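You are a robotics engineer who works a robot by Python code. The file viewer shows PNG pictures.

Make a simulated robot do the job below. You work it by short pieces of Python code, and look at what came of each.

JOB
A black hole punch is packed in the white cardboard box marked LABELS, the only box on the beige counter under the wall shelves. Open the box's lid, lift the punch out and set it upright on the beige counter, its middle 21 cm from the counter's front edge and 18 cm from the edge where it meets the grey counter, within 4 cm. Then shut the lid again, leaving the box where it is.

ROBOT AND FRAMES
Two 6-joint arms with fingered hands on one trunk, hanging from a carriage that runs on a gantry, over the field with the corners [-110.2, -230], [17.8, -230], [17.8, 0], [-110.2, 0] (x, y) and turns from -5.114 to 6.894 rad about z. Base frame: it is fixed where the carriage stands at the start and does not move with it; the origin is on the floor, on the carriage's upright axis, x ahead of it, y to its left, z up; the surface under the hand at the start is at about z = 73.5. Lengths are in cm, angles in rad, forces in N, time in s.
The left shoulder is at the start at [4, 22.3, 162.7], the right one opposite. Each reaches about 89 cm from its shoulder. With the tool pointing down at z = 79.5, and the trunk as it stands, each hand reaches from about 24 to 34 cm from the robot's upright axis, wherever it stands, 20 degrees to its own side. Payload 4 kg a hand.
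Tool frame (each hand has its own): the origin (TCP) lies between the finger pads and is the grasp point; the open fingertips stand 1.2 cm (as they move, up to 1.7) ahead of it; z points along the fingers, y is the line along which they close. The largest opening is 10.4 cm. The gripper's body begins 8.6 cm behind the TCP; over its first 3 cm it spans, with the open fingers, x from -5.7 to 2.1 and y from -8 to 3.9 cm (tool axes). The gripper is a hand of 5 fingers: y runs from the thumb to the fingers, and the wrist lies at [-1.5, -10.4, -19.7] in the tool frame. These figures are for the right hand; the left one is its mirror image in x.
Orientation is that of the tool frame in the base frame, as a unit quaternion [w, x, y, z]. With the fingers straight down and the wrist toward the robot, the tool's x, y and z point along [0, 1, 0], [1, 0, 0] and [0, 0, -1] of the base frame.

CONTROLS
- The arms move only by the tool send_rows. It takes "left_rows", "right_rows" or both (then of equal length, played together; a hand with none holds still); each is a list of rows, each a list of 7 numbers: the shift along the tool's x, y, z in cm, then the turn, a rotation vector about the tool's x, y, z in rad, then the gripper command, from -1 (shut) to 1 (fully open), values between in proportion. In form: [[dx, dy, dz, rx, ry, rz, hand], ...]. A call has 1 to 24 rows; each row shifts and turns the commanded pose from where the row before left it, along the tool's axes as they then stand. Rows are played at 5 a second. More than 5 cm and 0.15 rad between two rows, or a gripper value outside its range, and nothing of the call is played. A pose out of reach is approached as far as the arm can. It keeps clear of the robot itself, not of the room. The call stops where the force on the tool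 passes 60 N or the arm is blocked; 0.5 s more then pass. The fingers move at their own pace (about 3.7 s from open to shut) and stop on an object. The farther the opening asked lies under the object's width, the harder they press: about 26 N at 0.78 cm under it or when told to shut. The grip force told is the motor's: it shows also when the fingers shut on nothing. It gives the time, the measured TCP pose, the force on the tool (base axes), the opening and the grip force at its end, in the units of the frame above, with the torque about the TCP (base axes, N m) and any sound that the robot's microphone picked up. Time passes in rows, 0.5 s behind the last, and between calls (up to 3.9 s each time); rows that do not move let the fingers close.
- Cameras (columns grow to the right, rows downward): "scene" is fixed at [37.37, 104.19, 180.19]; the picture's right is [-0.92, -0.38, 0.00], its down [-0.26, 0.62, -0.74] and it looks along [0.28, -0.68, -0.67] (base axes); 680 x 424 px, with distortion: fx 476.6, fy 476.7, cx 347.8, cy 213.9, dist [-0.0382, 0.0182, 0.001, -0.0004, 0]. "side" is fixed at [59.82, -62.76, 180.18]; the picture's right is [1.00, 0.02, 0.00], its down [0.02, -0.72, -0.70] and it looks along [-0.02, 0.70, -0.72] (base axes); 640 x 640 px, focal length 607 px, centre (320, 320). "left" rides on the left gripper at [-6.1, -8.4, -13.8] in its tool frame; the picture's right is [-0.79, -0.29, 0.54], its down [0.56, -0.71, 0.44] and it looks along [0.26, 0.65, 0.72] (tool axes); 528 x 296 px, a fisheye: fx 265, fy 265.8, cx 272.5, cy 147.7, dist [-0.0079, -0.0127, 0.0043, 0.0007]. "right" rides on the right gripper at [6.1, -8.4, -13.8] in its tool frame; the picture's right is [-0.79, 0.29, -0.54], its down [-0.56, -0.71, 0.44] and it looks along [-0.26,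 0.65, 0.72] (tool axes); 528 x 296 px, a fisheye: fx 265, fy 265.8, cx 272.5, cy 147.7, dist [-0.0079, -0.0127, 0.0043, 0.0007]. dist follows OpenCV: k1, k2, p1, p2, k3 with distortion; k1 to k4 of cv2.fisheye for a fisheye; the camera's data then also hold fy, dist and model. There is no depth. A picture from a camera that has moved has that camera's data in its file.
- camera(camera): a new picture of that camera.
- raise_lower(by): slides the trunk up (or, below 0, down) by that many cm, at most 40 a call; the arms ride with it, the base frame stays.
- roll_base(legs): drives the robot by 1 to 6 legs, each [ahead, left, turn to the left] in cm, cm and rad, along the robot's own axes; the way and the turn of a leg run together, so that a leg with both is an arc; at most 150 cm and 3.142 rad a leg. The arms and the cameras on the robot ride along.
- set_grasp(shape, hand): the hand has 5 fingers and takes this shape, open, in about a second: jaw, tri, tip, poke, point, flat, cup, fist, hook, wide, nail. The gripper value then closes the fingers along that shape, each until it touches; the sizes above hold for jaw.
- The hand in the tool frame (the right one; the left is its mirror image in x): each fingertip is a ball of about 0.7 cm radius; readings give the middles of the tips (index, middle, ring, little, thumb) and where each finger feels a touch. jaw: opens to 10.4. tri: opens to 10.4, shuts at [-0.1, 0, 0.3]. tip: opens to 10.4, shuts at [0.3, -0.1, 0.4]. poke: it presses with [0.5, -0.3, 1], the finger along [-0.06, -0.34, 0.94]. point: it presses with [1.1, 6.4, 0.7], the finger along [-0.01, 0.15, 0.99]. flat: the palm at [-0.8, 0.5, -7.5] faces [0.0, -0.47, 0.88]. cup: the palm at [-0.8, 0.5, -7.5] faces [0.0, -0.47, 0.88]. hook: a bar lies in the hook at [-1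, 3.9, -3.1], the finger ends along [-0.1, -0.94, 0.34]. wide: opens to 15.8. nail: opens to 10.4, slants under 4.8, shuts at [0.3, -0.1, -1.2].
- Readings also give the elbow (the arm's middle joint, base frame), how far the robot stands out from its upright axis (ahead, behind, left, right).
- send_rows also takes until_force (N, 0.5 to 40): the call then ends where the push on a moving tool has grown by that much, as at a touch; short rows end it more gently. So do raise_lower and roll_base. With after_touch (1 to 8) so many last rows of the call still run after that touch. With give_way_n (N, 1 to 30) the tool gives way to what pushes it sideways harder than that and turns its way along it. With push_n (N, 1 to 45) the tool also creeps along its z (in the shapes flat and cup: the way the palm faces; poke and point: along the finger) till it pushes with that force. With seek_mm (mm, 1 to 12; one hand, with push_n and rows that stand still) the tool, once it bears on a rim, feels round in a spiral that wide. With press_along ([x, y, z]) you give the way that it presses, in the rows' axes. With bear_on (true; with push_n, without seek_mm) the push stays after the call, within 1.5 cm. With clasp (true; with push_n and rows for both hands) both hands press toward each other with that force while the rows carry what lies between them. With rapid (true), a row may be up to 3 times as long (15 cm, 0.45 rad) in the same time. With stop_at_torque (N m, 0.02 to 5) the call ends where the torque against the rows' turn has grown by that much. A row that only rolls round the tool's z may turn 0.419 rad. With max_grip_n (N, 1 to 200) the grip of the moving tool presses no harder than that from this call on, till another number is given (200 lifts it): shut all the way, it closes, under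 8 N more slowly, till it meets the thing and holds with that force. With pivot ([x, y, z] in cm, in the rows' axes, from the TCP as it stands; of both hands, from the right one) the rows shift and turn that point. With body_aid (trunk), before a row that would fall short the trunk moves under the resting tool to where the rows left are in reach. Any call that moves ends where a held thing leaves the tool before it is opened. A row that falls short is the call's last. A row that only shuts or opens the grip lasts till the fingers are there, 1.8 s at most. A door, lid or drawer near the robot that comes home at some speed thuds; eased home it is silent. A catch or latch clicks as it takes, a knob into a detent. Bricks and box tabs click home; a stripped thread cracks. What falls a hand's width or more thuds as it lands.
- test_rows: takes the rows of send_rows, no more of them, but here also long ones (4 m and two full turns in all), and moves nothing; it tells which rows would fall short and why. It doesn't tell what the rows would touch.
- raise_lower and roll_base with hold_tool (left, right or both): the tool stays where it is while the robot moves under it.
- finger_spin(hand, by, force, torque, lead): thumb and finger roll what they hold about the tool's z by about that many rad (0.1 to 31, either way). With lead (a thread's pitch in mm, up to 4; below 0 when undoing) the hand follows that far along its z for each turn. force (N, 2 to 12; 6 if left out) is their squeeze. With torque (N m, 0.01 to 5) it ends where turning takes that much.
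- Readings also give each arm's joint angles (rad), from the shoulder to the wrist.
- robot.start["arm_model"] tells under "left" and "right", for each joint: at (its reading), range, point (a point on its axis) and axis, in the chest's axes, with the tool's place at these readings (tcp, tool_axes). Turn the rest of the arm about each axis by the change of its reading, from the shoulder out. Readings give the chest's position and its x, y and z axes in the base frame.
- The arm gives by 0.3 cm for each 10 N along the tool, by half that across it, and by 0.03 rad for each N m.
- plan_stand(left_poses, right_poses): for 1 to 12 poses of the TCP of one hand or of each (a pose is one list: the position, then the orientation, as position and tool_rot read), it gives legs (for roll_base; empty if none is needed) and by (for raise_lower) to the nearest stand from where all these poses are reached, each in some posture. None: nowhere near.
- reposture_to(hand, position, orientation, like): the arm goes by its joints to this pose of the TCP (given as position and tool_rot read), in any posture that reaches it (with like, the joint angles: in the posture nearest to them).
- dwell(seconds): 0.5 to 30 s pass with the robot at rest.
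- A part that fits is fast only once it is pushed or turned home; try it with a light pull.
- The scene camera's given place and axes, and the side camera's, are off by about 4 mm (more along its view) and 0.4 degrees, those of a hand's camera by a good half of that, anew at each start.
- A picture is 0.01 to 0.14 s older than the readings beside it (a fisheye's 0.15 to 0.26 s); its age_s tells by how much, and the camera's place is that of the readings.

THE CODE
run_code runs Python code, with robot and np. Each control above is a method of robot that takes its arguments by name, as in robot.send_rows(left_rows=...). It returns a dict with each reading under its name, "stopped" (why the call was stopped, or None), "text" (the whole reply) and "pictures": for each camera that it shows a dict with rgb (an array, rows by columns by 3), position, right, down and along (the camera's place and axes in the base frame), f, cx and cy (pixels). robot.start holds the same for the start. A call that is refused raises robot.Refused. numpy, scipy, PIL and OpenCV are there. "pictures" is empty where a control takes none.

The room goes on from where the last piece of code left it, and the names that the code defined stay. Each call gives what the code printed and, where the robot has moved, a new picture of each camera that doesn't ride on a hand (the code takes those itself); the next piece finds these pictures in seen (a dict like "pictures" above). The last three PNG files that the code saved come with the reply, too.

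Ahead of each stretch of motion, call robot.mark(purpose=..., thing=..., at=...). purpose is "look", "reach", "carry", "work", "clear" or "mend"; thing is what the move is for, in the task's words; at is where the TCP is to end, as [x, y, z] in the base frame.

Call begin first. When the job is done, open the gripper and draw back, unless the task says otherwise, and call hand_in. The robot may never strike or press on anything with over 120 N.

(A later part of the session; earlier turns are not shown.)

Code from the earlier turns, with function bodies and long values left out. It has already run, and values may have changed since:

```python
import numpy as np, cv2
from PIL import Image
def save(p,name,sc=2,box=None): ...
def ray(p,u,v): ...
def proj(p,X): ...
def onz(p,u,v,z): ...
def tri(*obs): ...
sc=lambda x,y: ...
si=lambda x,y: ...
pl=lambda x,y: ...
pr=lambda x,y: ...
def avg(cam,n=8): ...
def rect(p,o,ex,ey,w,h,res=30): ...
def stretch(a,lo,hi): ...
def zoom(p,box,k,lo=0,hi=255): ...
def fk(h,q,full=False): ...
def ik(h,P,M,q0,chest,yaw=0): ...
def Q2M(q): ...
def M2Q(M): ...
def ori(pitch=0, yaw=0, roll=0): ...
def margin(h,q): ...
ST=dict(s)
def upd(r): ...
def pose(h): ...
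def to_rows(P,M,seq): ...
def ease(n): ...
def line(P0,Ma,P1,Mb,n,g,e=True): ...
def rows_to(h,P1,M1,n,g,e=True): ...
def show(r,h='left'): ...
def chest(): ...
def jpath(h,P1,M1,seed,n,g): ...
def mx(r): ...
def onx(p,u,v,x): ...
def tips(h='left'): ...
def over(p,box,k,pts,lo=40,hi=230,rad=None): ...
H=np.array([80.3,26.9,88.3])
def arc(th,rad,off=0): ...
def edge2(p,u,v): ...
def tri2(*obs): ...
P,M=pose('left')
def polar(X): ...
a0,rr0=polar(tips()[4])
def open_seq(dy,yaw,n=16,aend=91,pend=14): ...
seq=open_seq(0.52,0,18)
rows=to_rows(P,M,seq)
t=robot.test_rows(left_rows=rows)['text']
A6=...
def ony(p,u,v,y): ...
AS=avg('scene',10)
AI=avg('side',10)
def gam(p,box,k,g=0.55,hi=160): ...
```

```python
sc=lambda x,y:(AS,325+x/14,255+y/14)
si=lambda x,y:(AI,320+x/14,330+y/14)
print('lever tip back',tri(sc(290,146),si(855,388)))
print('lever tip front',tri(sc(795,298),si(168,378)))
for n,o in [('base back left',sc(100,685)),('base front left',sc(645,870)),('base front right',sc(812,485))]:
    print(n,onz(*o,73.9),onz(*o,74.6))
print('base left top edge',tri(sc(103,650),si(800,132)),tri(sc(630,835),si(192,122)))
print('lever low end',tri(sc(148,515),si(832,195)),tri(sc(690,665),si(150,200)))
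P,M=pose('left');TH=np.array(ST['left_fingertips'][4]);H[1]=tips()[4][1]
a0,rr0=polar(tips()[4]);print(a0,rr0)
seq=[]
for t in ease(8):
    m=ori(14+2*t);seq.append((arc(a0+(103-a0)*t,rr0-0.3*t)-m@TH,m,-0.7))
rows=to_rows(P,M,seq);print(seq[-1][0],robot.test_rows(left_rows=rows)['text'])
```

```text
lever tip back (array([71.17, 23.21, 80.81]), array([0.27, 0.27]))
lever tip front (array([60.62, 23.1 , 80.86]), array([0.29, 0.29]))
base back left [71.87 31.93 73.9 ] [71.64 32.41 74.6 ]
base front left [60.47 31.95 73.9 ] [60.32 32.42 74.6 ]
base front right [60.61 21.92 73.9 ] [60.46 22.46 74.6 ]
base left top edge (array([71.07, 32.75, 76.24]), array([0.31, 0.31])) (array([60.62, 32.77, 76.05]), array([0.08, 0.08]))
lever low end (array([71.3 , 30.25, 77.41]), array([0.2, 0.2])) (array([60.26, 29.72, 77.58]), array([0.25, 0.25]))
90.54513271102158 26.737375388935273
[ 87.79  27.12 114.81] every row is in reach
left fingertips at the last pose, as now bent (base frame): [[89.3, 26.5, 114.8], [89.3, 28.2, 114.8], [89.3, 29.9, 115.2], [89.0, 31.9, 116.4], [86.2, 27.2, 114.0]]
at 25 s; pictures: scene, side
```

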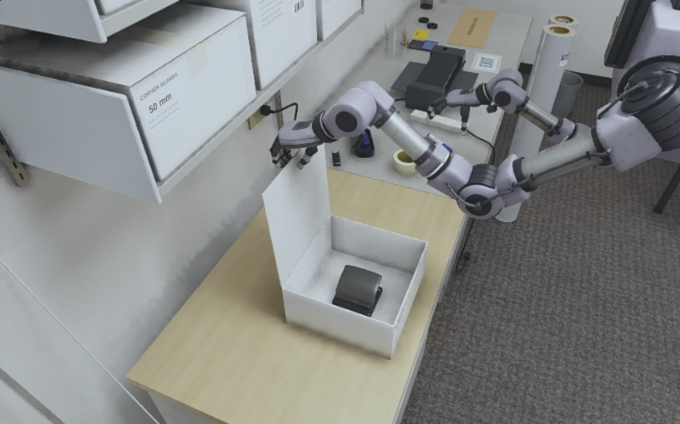

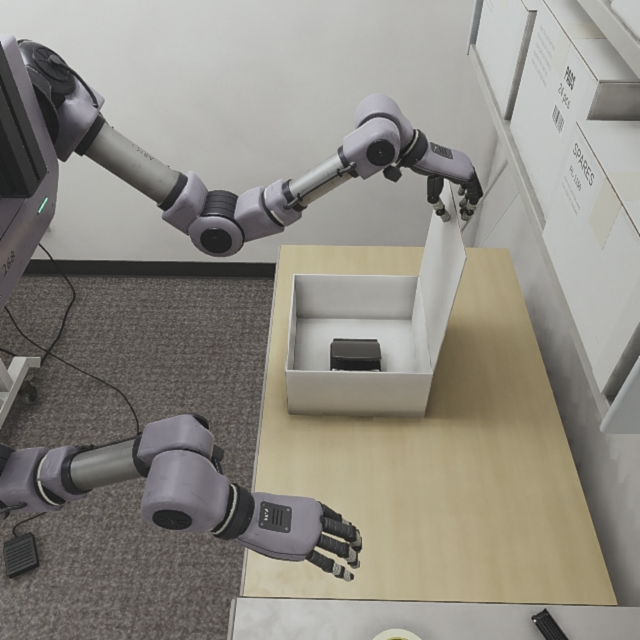

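```python
robot.mark(purpose='work',thing="box's lid",at=[float(x) for x in seq[-1][0]])
r=upd(robot.send_rows(left_rows=rows,until_force=2.5));show(r);print(tips())
A7=avg('left',4);save(A7,'a.png',2.5)
AI2=avg('side',4);zoom(AI2,(380,120,560,430),4).save('c.png')
```

```text
time: 27.5
left_position: [87.64, 27.25, 114.77]
left_tool_rot: [0.099, 0.7, 0.701, 0.097]
left_force: [-2.3, 0.2, 1.4]
left_torque: [0.02, 0.03, 0.02]
left_finger_gap: 1.79
left_grip_force: 0.0
left_shape: jaw
left_fingertips: [[-0.71, 1.47, 0.37], [0.98, 1.53, 0.38], [2.67, 1.62, -0.01], [4.77, 1.61, -1.2], [-0.03, -1.69, 0.3]]
left_touch: [-, -, -, -, [-0.07, -1.11, 0.58]]
left_joint angles: [0.826, 0.003, 0.0, 1.216, 0.003, -1.119, 0.0]
left_elbow: [43.29, 22.47, 119.63]
left joints allow a turn about the tool's z of: [1.222, -1.571]
trunk travel left (down, up): [-58.0, 22.0]
robot x, y, heading: [12.2, -0.08, -0.001]
stands out: [80.2, 9.4, 33.5, 33.2]
chest position: [11.98, -0.03, 140.72]
chest axes: [[1.0, 0.0, -0.0002], [0.0, 1.0, 0.0], [0.0002, 0.0, 1.0]]
[[ 89.16  26.54 114.82]
 [ 89.21  28.23 114.82]
 [ 89.19  29.92 115.22]
 [ 88.85  32.03 116.35]
 [ 86.1   27.22 114.02]]
at 27 s; pictures: scene, side, a.png, c.png
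```

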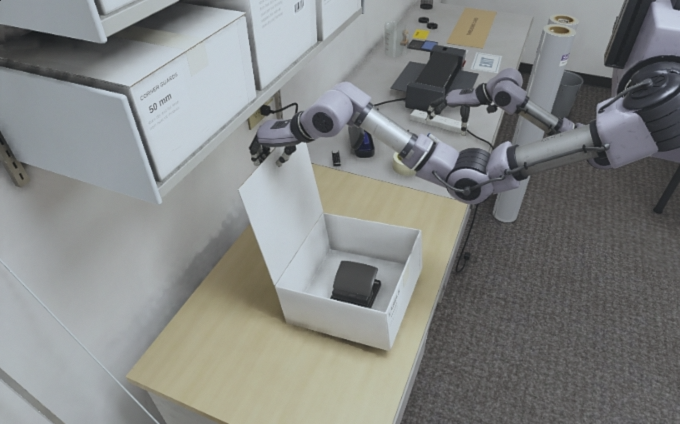

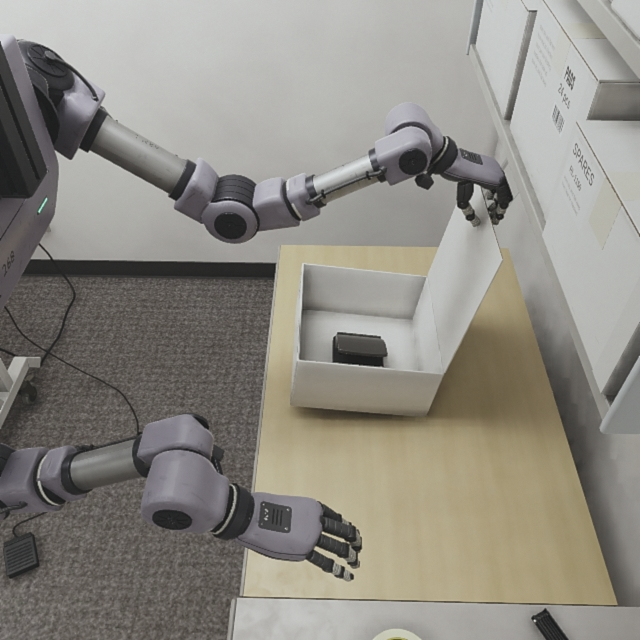

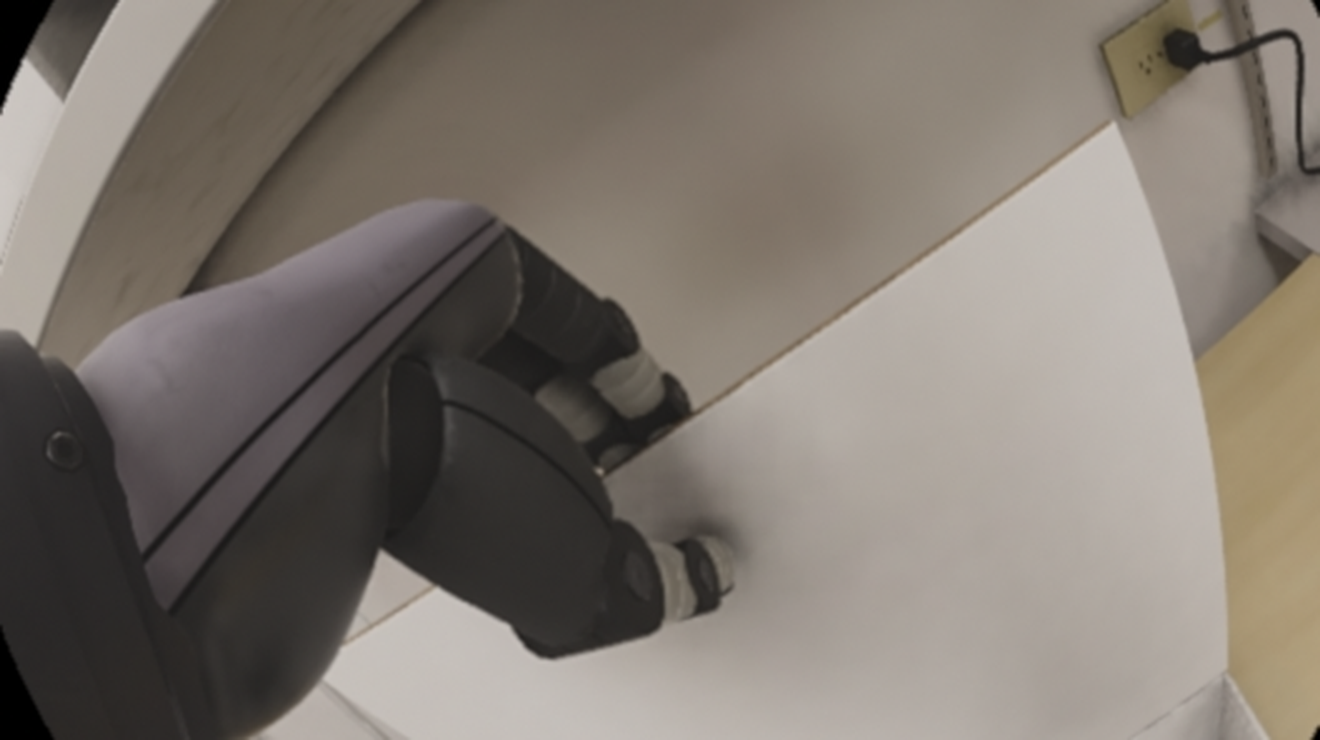

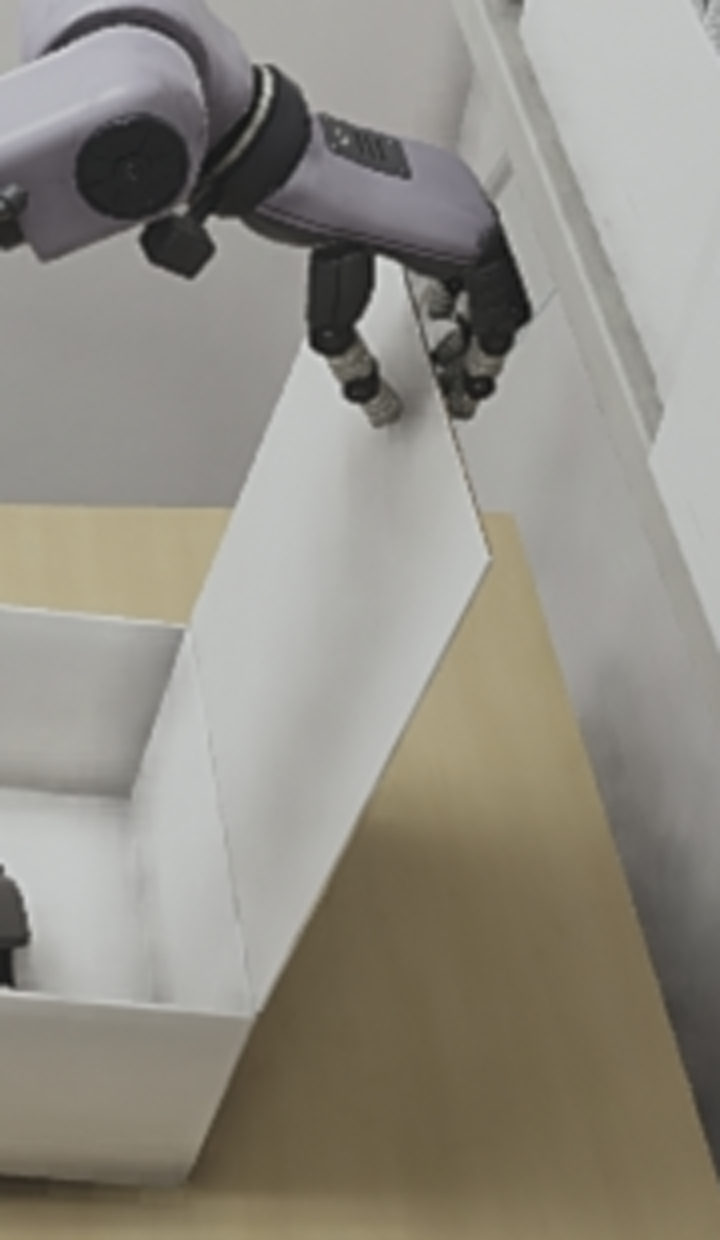

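```python
hb=ony(AI2,380+256/4,120+1017/4,12.9);bb=ony(AI2,380+188/4,120+1185/4,12.9);lt=ony(AI2,380+491/4,120+557/4,12.9);ft=ony(AI2,291.5,361,12.9)
tilt=np.degrees(np.arctan2(ft[2]-hb[2],hb[0]-ft[0]));la=np.degrees(np.arctan2(lt[2]-hb[2],hb[0]-lt[0]))
print(hb,bb,lt,ft,tilt,la,la-tilt)
P,M=pose('left');a0,rr0=polar(tips()[4]);aend=min(max(la-tilt-3,90),94)
seq=[]
for t in [0.06,0.17,0.3,0.43,0.55,0.66,0.75,0.82,0.88,0.93,0.97,1.0]:
    m=ori(16+2*t);seq.append((arc(a0+(aend-a0)*t,rr0+0.3*t)-m@TH,m,-0.7))
rows=to_rows(P,M,seq)
robot.mark(purpose='mend',thing="box's lid",at=[float(x) for x in seq[-1][0]])
r=upd(robot.send_rows(left_rows=rows));show(r);print(tips())
AI2=avg('side',4);zoom(AI2,(270,120,520,430),4).save('c.png')
A7=avg('left',4);save(A7,'a.png',2.5)
```

```text
[82.17 12.9  88.06] [80.63 12.9  74.01] [ 87.3   12.9  117.28] [52.51 12.9  91.19] 6.02800290869866 99.96460459843769 93.93660168973904
time: 30.3
left_position: [82.46, 27.18, 115.8]
left_tool_rot: [0.109, 0.698, 0.699, 0.113]
left_force: [0.6, 0.4, -0.3]
left_torque: [0.0, -0.03, -0.01]
left_finger_gap: 1.76
left_grip_force: 0.0
left_shape: jaw
left_fingertips: [[-0.71, 1.47, 0.37], [0.98, 1.53, 0.38], [2.67, 1.62, -0.01], [4.77, 1.61, -1.2], [-0.03, -1.6, 0.33]]
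left_joint angles: [0.667, 0.002, 0.0, 1.534, -0.003, -1.241, -0.002]
left_elbow: [39.76, 22.31, 115.73]
left joints allow a turn about the tool's z of: [1.745, -2.094]
trunk travel left (down, up): [-58.0, 22.0]
robot x, y, heading: [12.2, -0.08, -0.001]
stands out: [74.8, 9.4, 33.4, 33.2]
chest position: [12.0, -0.03, 140.72]
chest axes: [[1.0, 0.0, 0.0], [0.0, 1.0, 0.0], [0.0, 0.0, 1.0]]
[[ 83.97  26.47 115.9 ]
 [ 84.03  28.16 115.92]
 [ 83.99  29.85 116.33]
 [ 83.61  31.94 117.47]
 [ 81.04  27.15 114.99]]
at 30 s; pictures: scene, side, c.png, a.png
```

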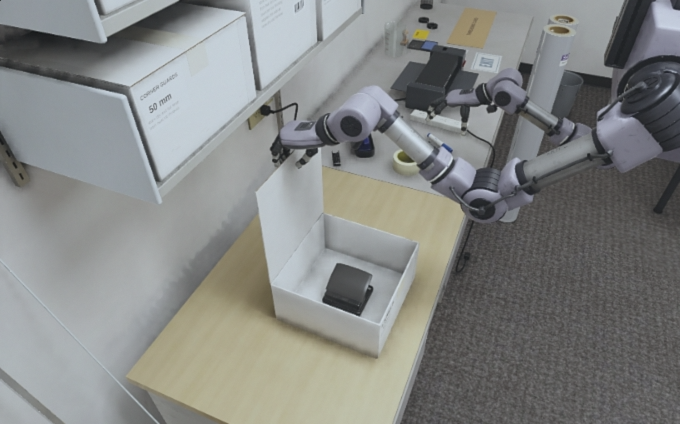

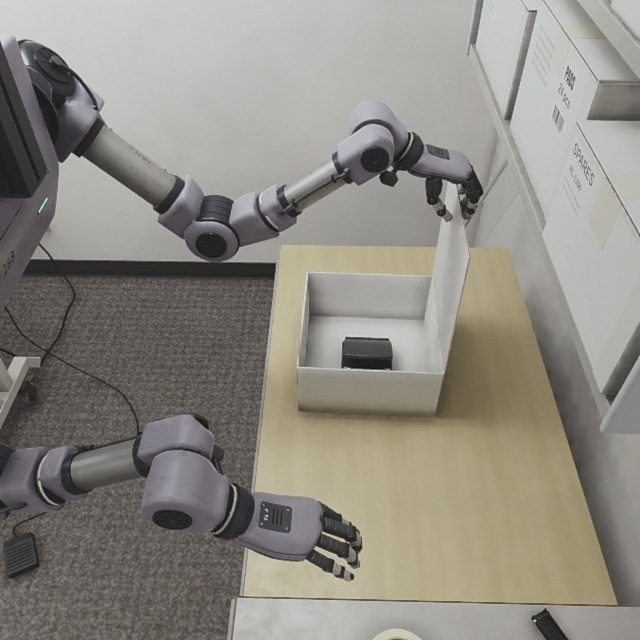

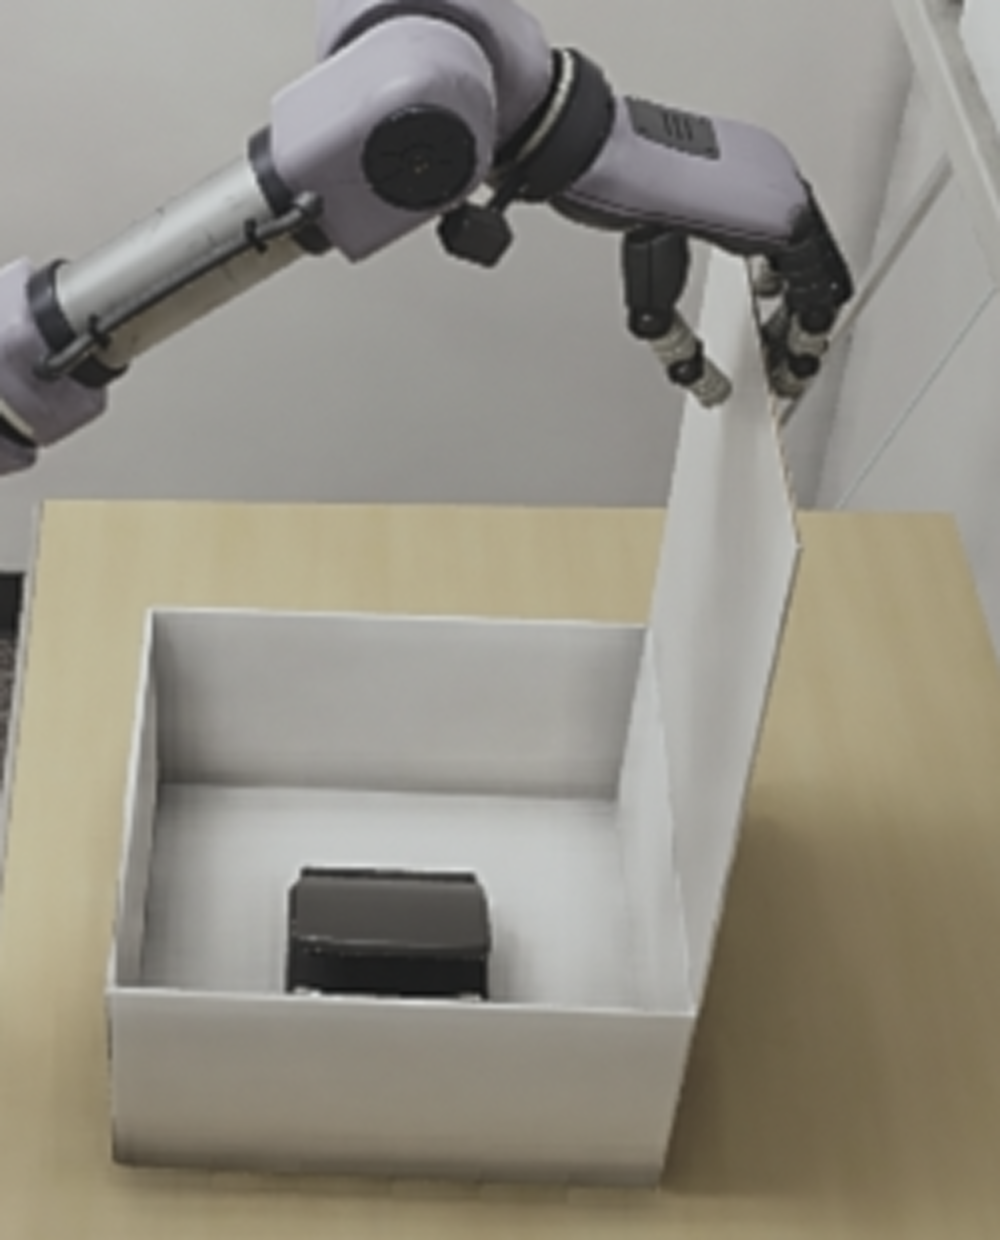

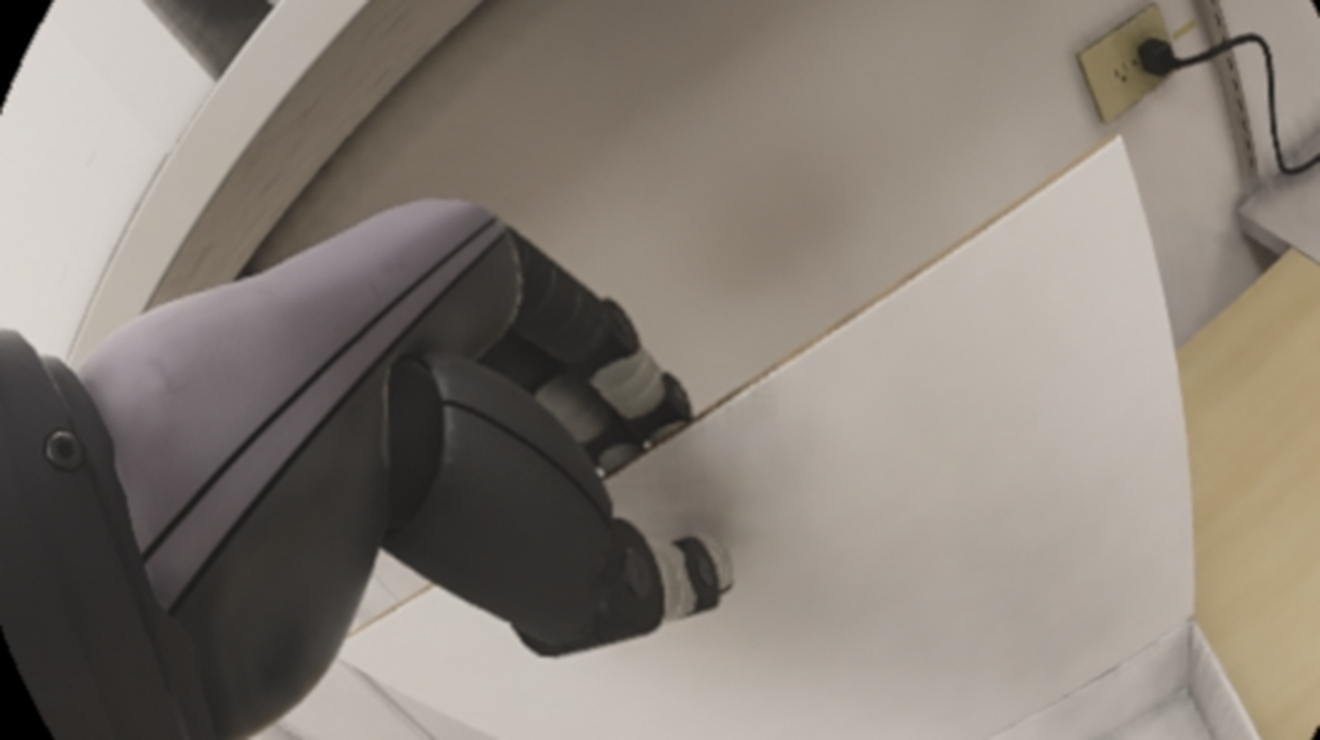

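```python
robot.mark(purpose='clear',thing="box's lid",at=[float(x) for x in ST['left_position']])
r=upd(robot.set_grasp(shape='wide',hand='left'));show(r);print(tips())
AI2=avg('side',6);AS2=avg('scene',6)
zoom(AI2,(280,255,480,430),6).save('a.png');zoom(AS2,(250,190,450,380),5).save('b.png');zoom(AI2,(380,110,520,260),7).save('c.png')
```

```text
time: 31.2
left_position: [82.46, 27.18, 115.8]
left_tool_rot: [0.109, 0.698, 0.699, 0.113]
left_force: [-0.2, 0.0, -0.2]
left_torque: [-0.01, 0.02, 0.02]
left_finger_gap: 15.31
left_grip_force: 0.2
left_shape: wide
left_fingertips: [[-1.33, 8.23, -1.42], [1.07, 8.41, -1.46], [3.28, 7.95, -1.48], [5.95, 7.29, -3.44], [0.03, -8.43, -1.4]]
left_joint angles: [0.668, 0.002, 0.0, 1.534, -0.003, -1.241, -0.002]
left_elbow: [39.76, 22.31, 115.73]
trunk travel left (down, up): [-58.0, 22.0]
robot x, y, heading: [12.2, -0.08, -0.001]
stands out: [78.9, 9.4, 33.9, 33.2]
chest position: [11.99, -0.03, 140.72]
chest axes: [[1.0, 0.0, 0.0], [0.0, 1.0, 0.0], [0.0, 0.0, 1.0]]
[[ 89.85  25.85 119.69]
 [ 90.    28.25 119.8 ]
 [ 89.55  30.46 119.69]
 [ 88.31  33.11 121.36]
 [ 74.01  27.2  114.52]]
at 31 s; pictures: scene, side, a.png, b.png, c.png
```

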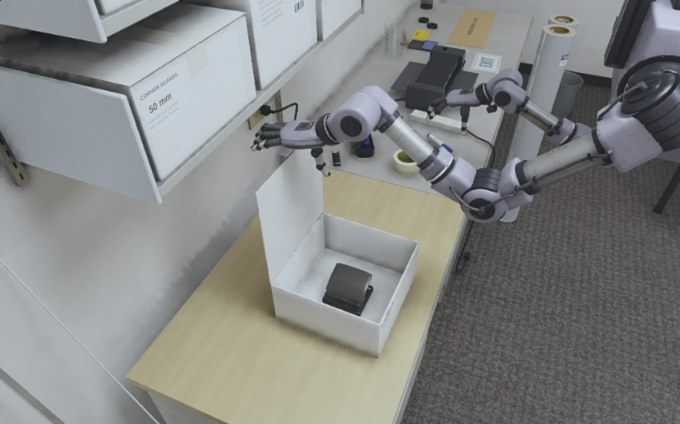

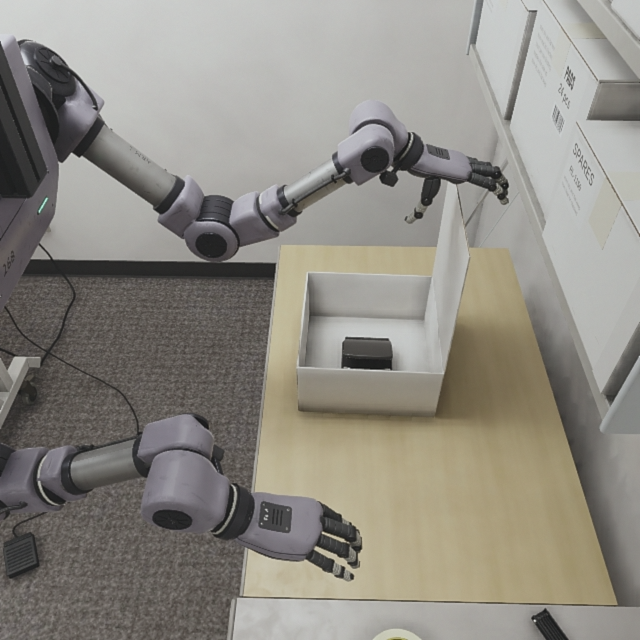

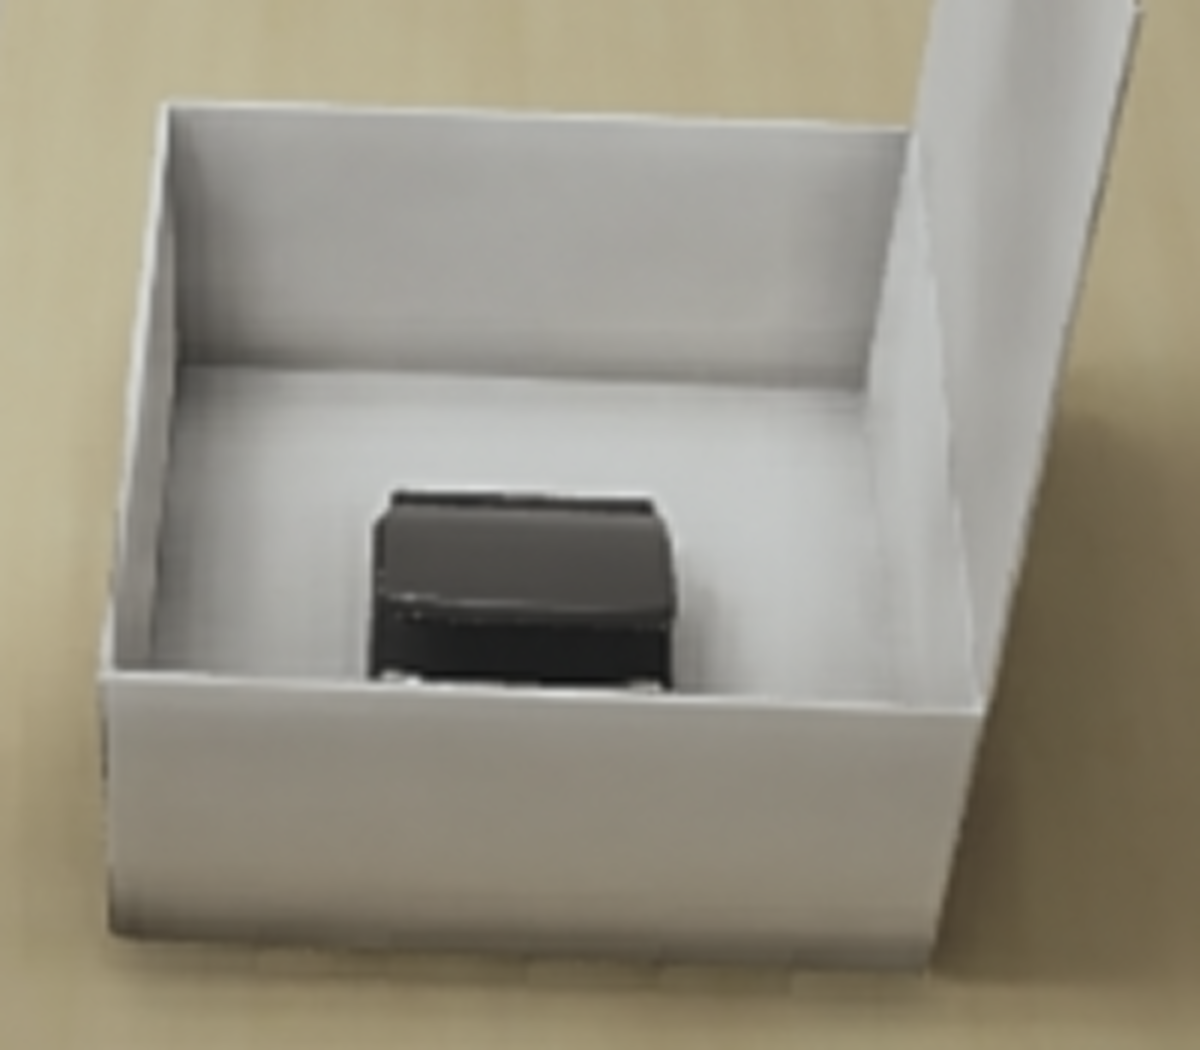

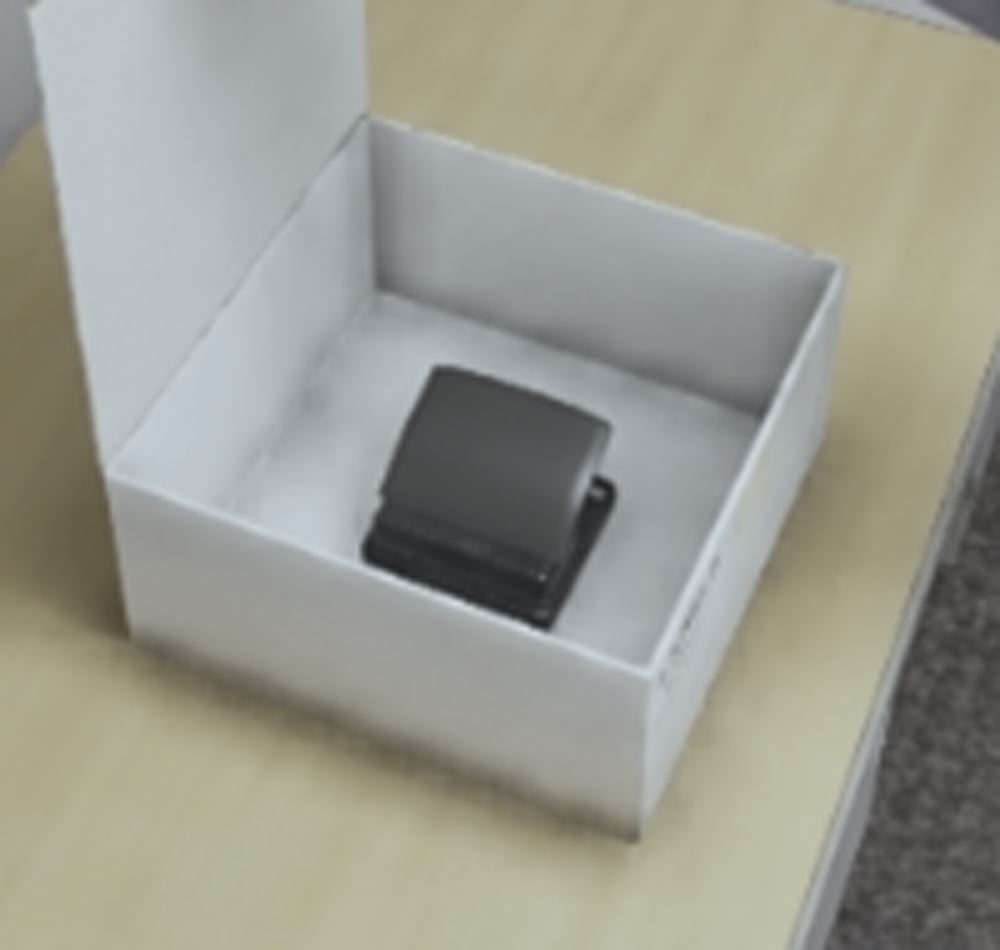

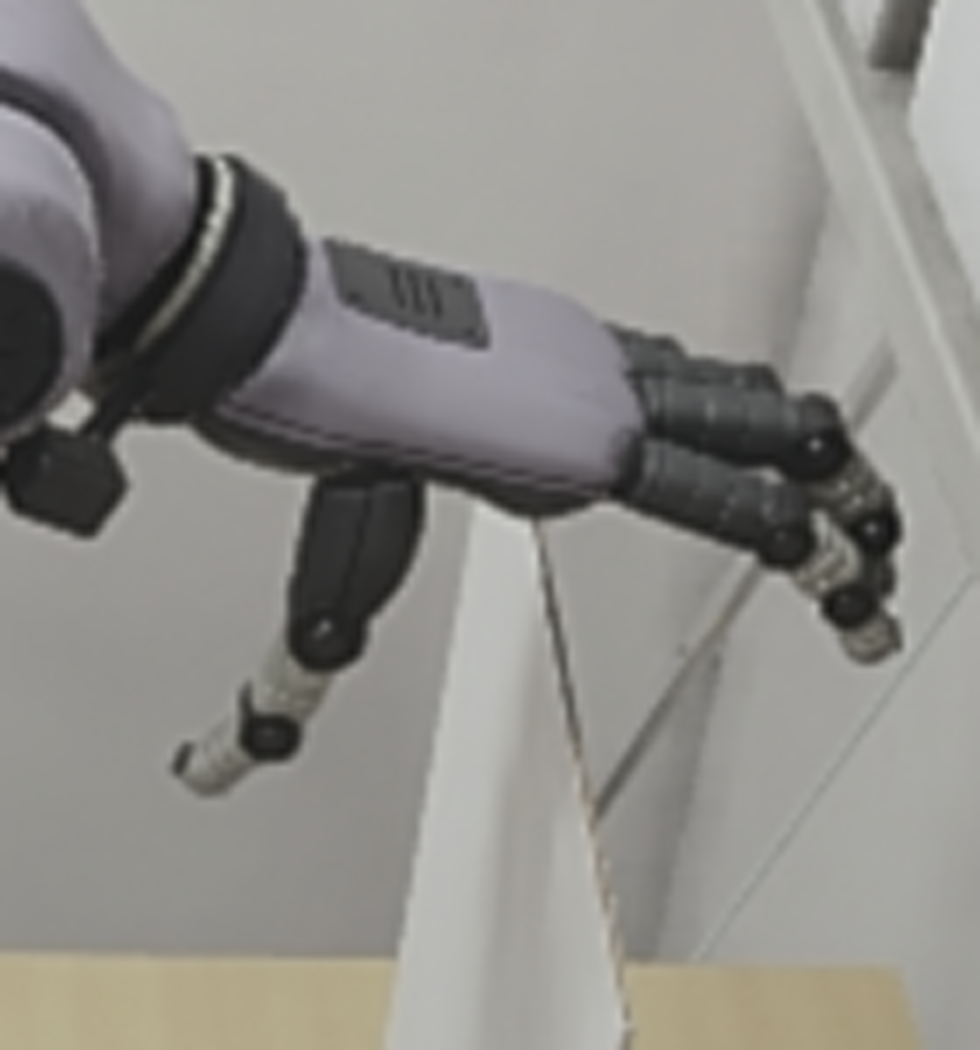

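```python
sc=lambda x,y:(AS2,250+x/5,190+y/5)
si=lambda x,y:(AI2,280+x/6,255+y/6)
print('FL',tri(sc(648,675),si(163,102)));print('FR',tri(sc(843,261),si(102,679)));print('BR',tri(sc(368,115),si(982,714)));print('BL',tri(sc(108,474),si(915,130)))
print('before')
sc=lambda x,y:(AS,220+x/4,110+y/4)
si=lambda x,y:(AI,260+x/4,160+y/4)
print('FL',tri(sc(697,867),si(133,457)));print('FR',tri(sc(831,527),si(102,844)));print('BR',tri(sc(442,421),si(692,857)));print('BL',tri(sc(250,714),si(637,464)))
print('lid top',ony(AI2,270+800/4,120+547/4,13.0))
from scipy.interpolate import CubicSpline, PchipInterpolator
def spline(wps,n,h='left'):
    # wps: (P, pitch, yaw, roll, grip); first is the present pose
    A=np.array([[*w[0],*w[1:]] for w in wps],float)
    d=np.r_[0,np.cumsum(np.maximum(np.linalg.norm(np.diff(A[:,:3],axis=0),axis=1),0.5*np.linalg.norm(np.diff(A[:,3:6],axis=0),axis=1)))]
    f=PchipInterpolator(d/d[-1],A)
    return [(v[:3],ori(*v[3:6]),float(np.clip(v[6],-1,1))) for v in f(ease(n))]
P,M=pose('left')
seq=spline([(P,18,0,0,1),([73,27.3,116.3],18,0,0,1),([66,27.5,109],12,0,0,0.85),([63.5,27.6,96],4,0,0,0.75),([63.3,27.6,84.8],0,0,0,0.75)],16)
rows=to_rows(P,M,seq);print(mx(rows));print(np.array([np.r_[p,p+m@[0,9.2,-1]] for p,m,g in seq]));print(robot.test_rows(left_rows=rows)['text'])
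```

```text
FL (array([54.59, 42.7 , 87.86]), array([0.28, 0.28]))
FR (array([53.72, 13.84, 87.99]), array([0.29, 0.29]))
BR (array([82.33, 13.07, 88.03]), array([0.21, 0.21]))
BL (array([83.25, 41.86, 87.86]), array([0.26, 0.26]))
before
FL (array([51.38, 41.85, 87.83]), array([0.23, 0.23]))
FR (array([51.49, 12.91, 88.17]), array([0.25, 0.25]))
BR (array([80.22, 13.05, 87.89]), array([0.16, 0.16]))
BL (array([80.2 , 41.9 , 87.94]), array([0.24, 0.24]))
lid top [ 82.03  13.   117.61]
(np.float64(3.4811768851792353), np.float64(0.040206708170814766))
[[ 81.08  27.19 115.97  89.52  27.19 119.76]
 [ 78.44  27.22 116.18  86.88  27.22 119.98]
 [ 75.41  27.26 116.29  83.85  27.26 120.08]
 [ 72.74  27.3  116.29  81.19  27.3  120.08]
 [ 70.19  27.37 115.03  78.7   27.37 118.66]
 [ 67.87  27.44 112.44  76.51  27.44 115.74]
 [ 66.22  27.49 109.54  74.99  27.49 112.49]
 [ 65.3   27.53 106.87  74.16  27.53 109.53]
 [ 64.54  27.56 103.92  73.49  27.56 106.27]
 [ 63.96  27.58 100.8   72.98  27.58 102.84]
 [ 63.59  27.6   97.65  72.68  27.6   99.42]
 [ 63.46  27.6   94.59  72.58  27.6   96.13]
 [ 63.38  27.6   91.55  72.53  27.6   92.89]
 [ 63.32  27.6   88.49  72.5   27.6   89.66]
 [ 63.3   27.6   86.03  72.5   27.6   87.08]
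 [ 63.3   27.6   84.8   72.5   27.6   85.8 ]]
every row is in reach
left fingertips at the last pose, as now bent (base frame): [[71.4, 26.1, 86.2], [71.7, 28.5, 86.3], [71.3, 30.8, 86.3], [70.6, 33.5, 88.2], [54.8, 27.6, 86.0]]
at 31 s; pictures: scene, side
```

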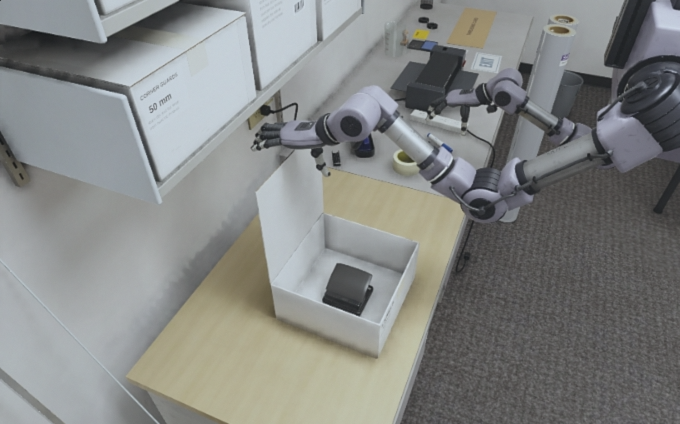

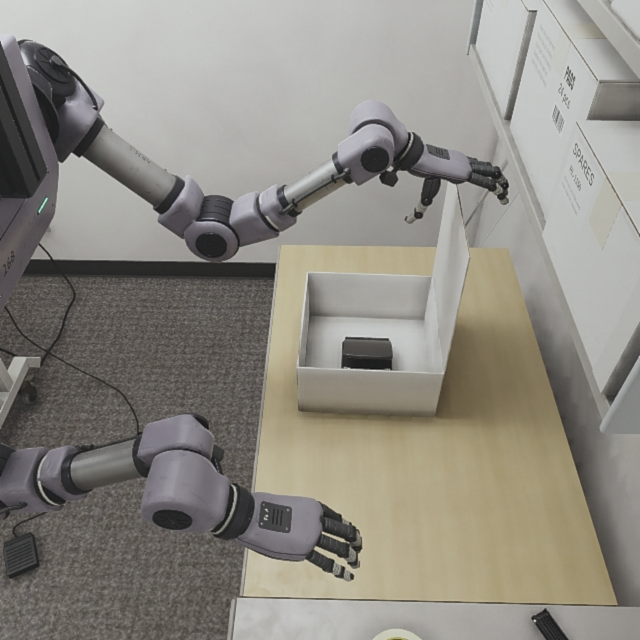

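```python
seq=spline([(P,18,0,0,1),([73,27.4,116.9],18,0,0,1),([66,27.9,109],12,0,0,0.85),([64,28.4,96],4,0,0,0.75),([63.8,28.6,85.2],0,0,0,0.75)],16)
rows=to_rows(P,M,seq);t=robot.test_rows(left_rows=rows)['text'];print(t)
if 'every row is in reach' in t:
    robot.mark(purpose='reach',thing='white cardboard box',at=[63.8,28.6,85.2])
    r=upd(robot.send_rows(left_rows=rows));show(r);print(tips())
    B1=avg('left',8);save(B1,'a.png',2.5)
    gam(B1,(260,110,450,296),6,0.6,200).save('b.png')
```

```text
every row is in reach
left fingertips at the last pose, as now bent (base frame): [[71.9, 27.2, 86.6], [72.2, 29.6, 86.7], [71.8, 31.9, 86.7], [71.1, 34.5, 88.6], [55.3, 28.6, 86.5]]
time: 34.9
left_position: [63.68, 28.58, 85.11]
left_tool_rot: [0.001, 0.709, 0.706, 0.001]
left_force: [0.4, -0.4, 0.0]
left_torque: [0.04, 0.02, -0.01]
left_finger_gap: 13.82
left_grip_force: 0.0
left_shape: wide
left_fingertips: [[-1.33, 7.54, -0.79], [0.98, 7.64, -0.57], [3.3, 7.52, -1.08], [5.81, 6.92, -2.95], [0.05, -7.63, -0.91]]
left_joint angles: [0.093, 0.042, 0.0, 1.513, 0.049, -0.956, -0.009]
left_elbow: [22.1, 24.08, 106.87]
left joints allow a turn about the tool's z of: [1.92, -2.443]
trunk travel left (down, up): [-58.0, 22.0]
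robot x, y, heading: [12.2, -0.08, -0.001]
stands out: [60.7, 9.4, 35.2, 33.2]
chest position: [12.0, -0.03, 140.72]
chest axes: [[1.0, 0.0, 0.0], [0.0, 1.0, 0.0], [0.0, 0.0, 1.0]]
[[71.21 27.22 85.92]
 [71.32 29.53 85.7 ]
 [71.21 31.85 86.21]
 [70.62 34.36 88.08]
 [56.05 28.66 86.  ]]
at 35 s; pictures: scene, side, a.png, b.png
```

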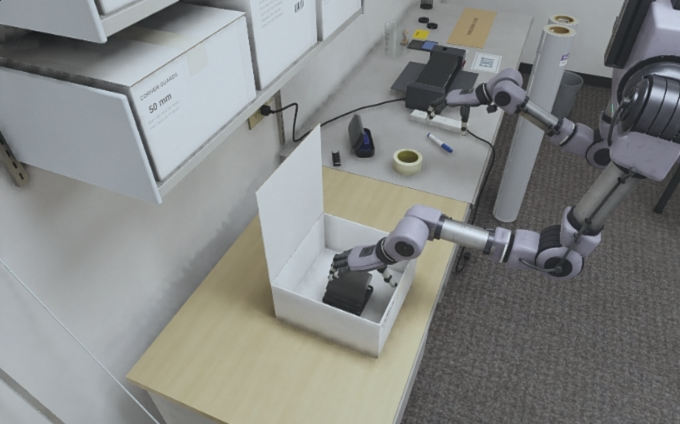

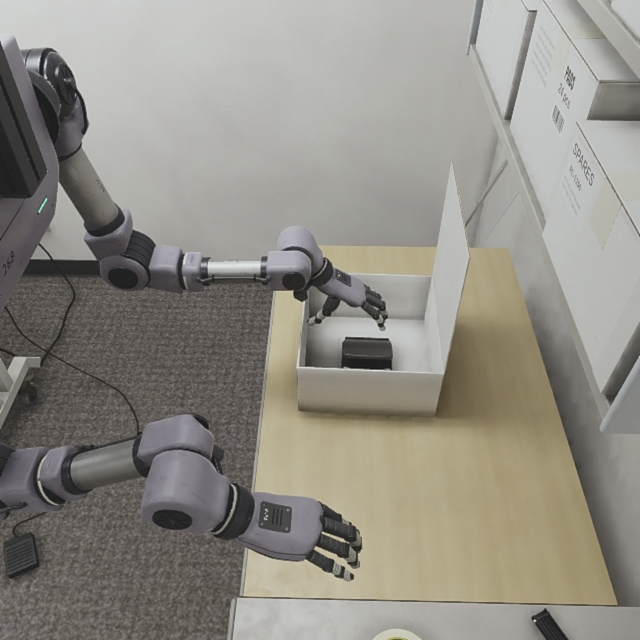

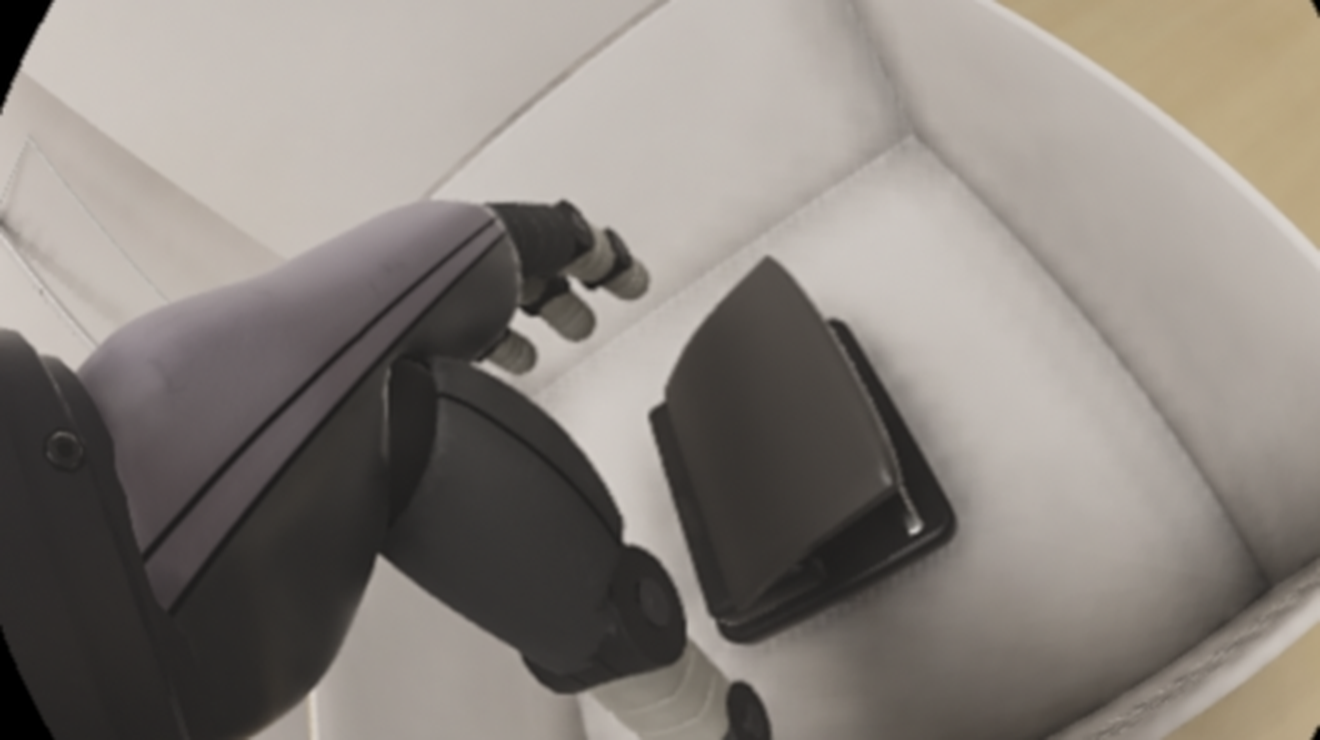

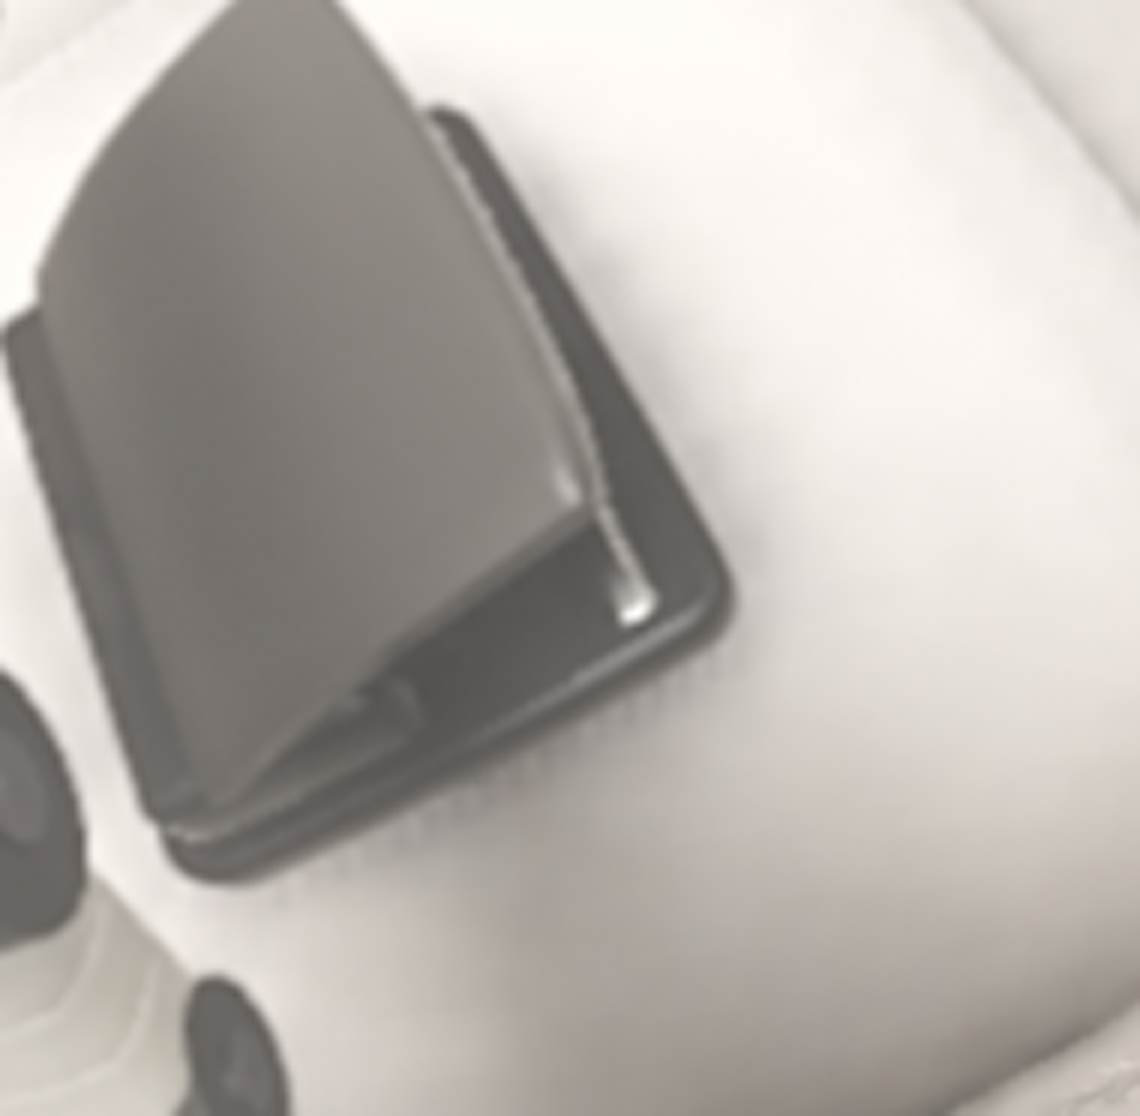

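```python
P,M=pose('left')
robot.mark(purpose='mend',thing='white cardboard box',at=[float(x) for x in P+[-3.75,-0.2,0]])
r=upd(robot.send_rows(left_rows=rows_to('left',P+[-3.75,-0.2,0],M,8,0.75)));show(r);print(tips())
B2=avg('left',10);AI3=avg('side',6);AS3=avg('scene',6)
gam(B2,(240,70,400,250),6,0.8,130).save('c.png')
zoom(AI3,(280,255,480,430),6).save('a.png');zoom(AS3,(250,190,450,380),5).save('b.png')
```

```text
time: 36.8
left_position: [60.21, 28.4, 85.17]
left_tool_rot: [0.001, 0.708, 0.706, 0.001]
left_force: [1.9, -0.8, -0.9]
left_torque: [0.01, -0.02, 0.02]
left_finger_gap: 13.83
left_grip_force: 0.0
left_shape: wide
left_fingertips: [[-1.33, 7.54, -0.79], [0.98, 7.64, -0.57], [3.3, 7.52, -1.08], [5.81, 6.92, -2.95], [-0.01, -7.85, -0.83]]
left_touch: [-, -, -, -, [-0.42, -8.75, -0.92]]
left_joint angles: [-0.014, 0.042, 0.0, 1.635, 0.044, -0.97, -0.002]
left_elbow: [18.54, 23.62, 106.46]
left joints allow a turn about the tool's z of: [2.967, -2.967]
trunk travel left (down, up): [-58.0, 22.0]
robot x, y, heading: [12.2, -0.08, -0.001]
stands out: [57.2, 9.4, 35.0, 33.2]
chest position: [12.01, -0.03, 140.72]
chest axes: [[1.0, 0.0, 0.0002], [0.0, 1.0, 0.0], [-0.0002, 0.0, 1.0]]
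[[67.74 27.05 85.98]
 [67.85 29.36 85.76]
 [67.74 31.68 86.27]
 [67.14 34.19 88.14]
 [52.36 28.41 85.98]]
at 37 s; pictures: scene, side, c.png, a.png, b.png
```

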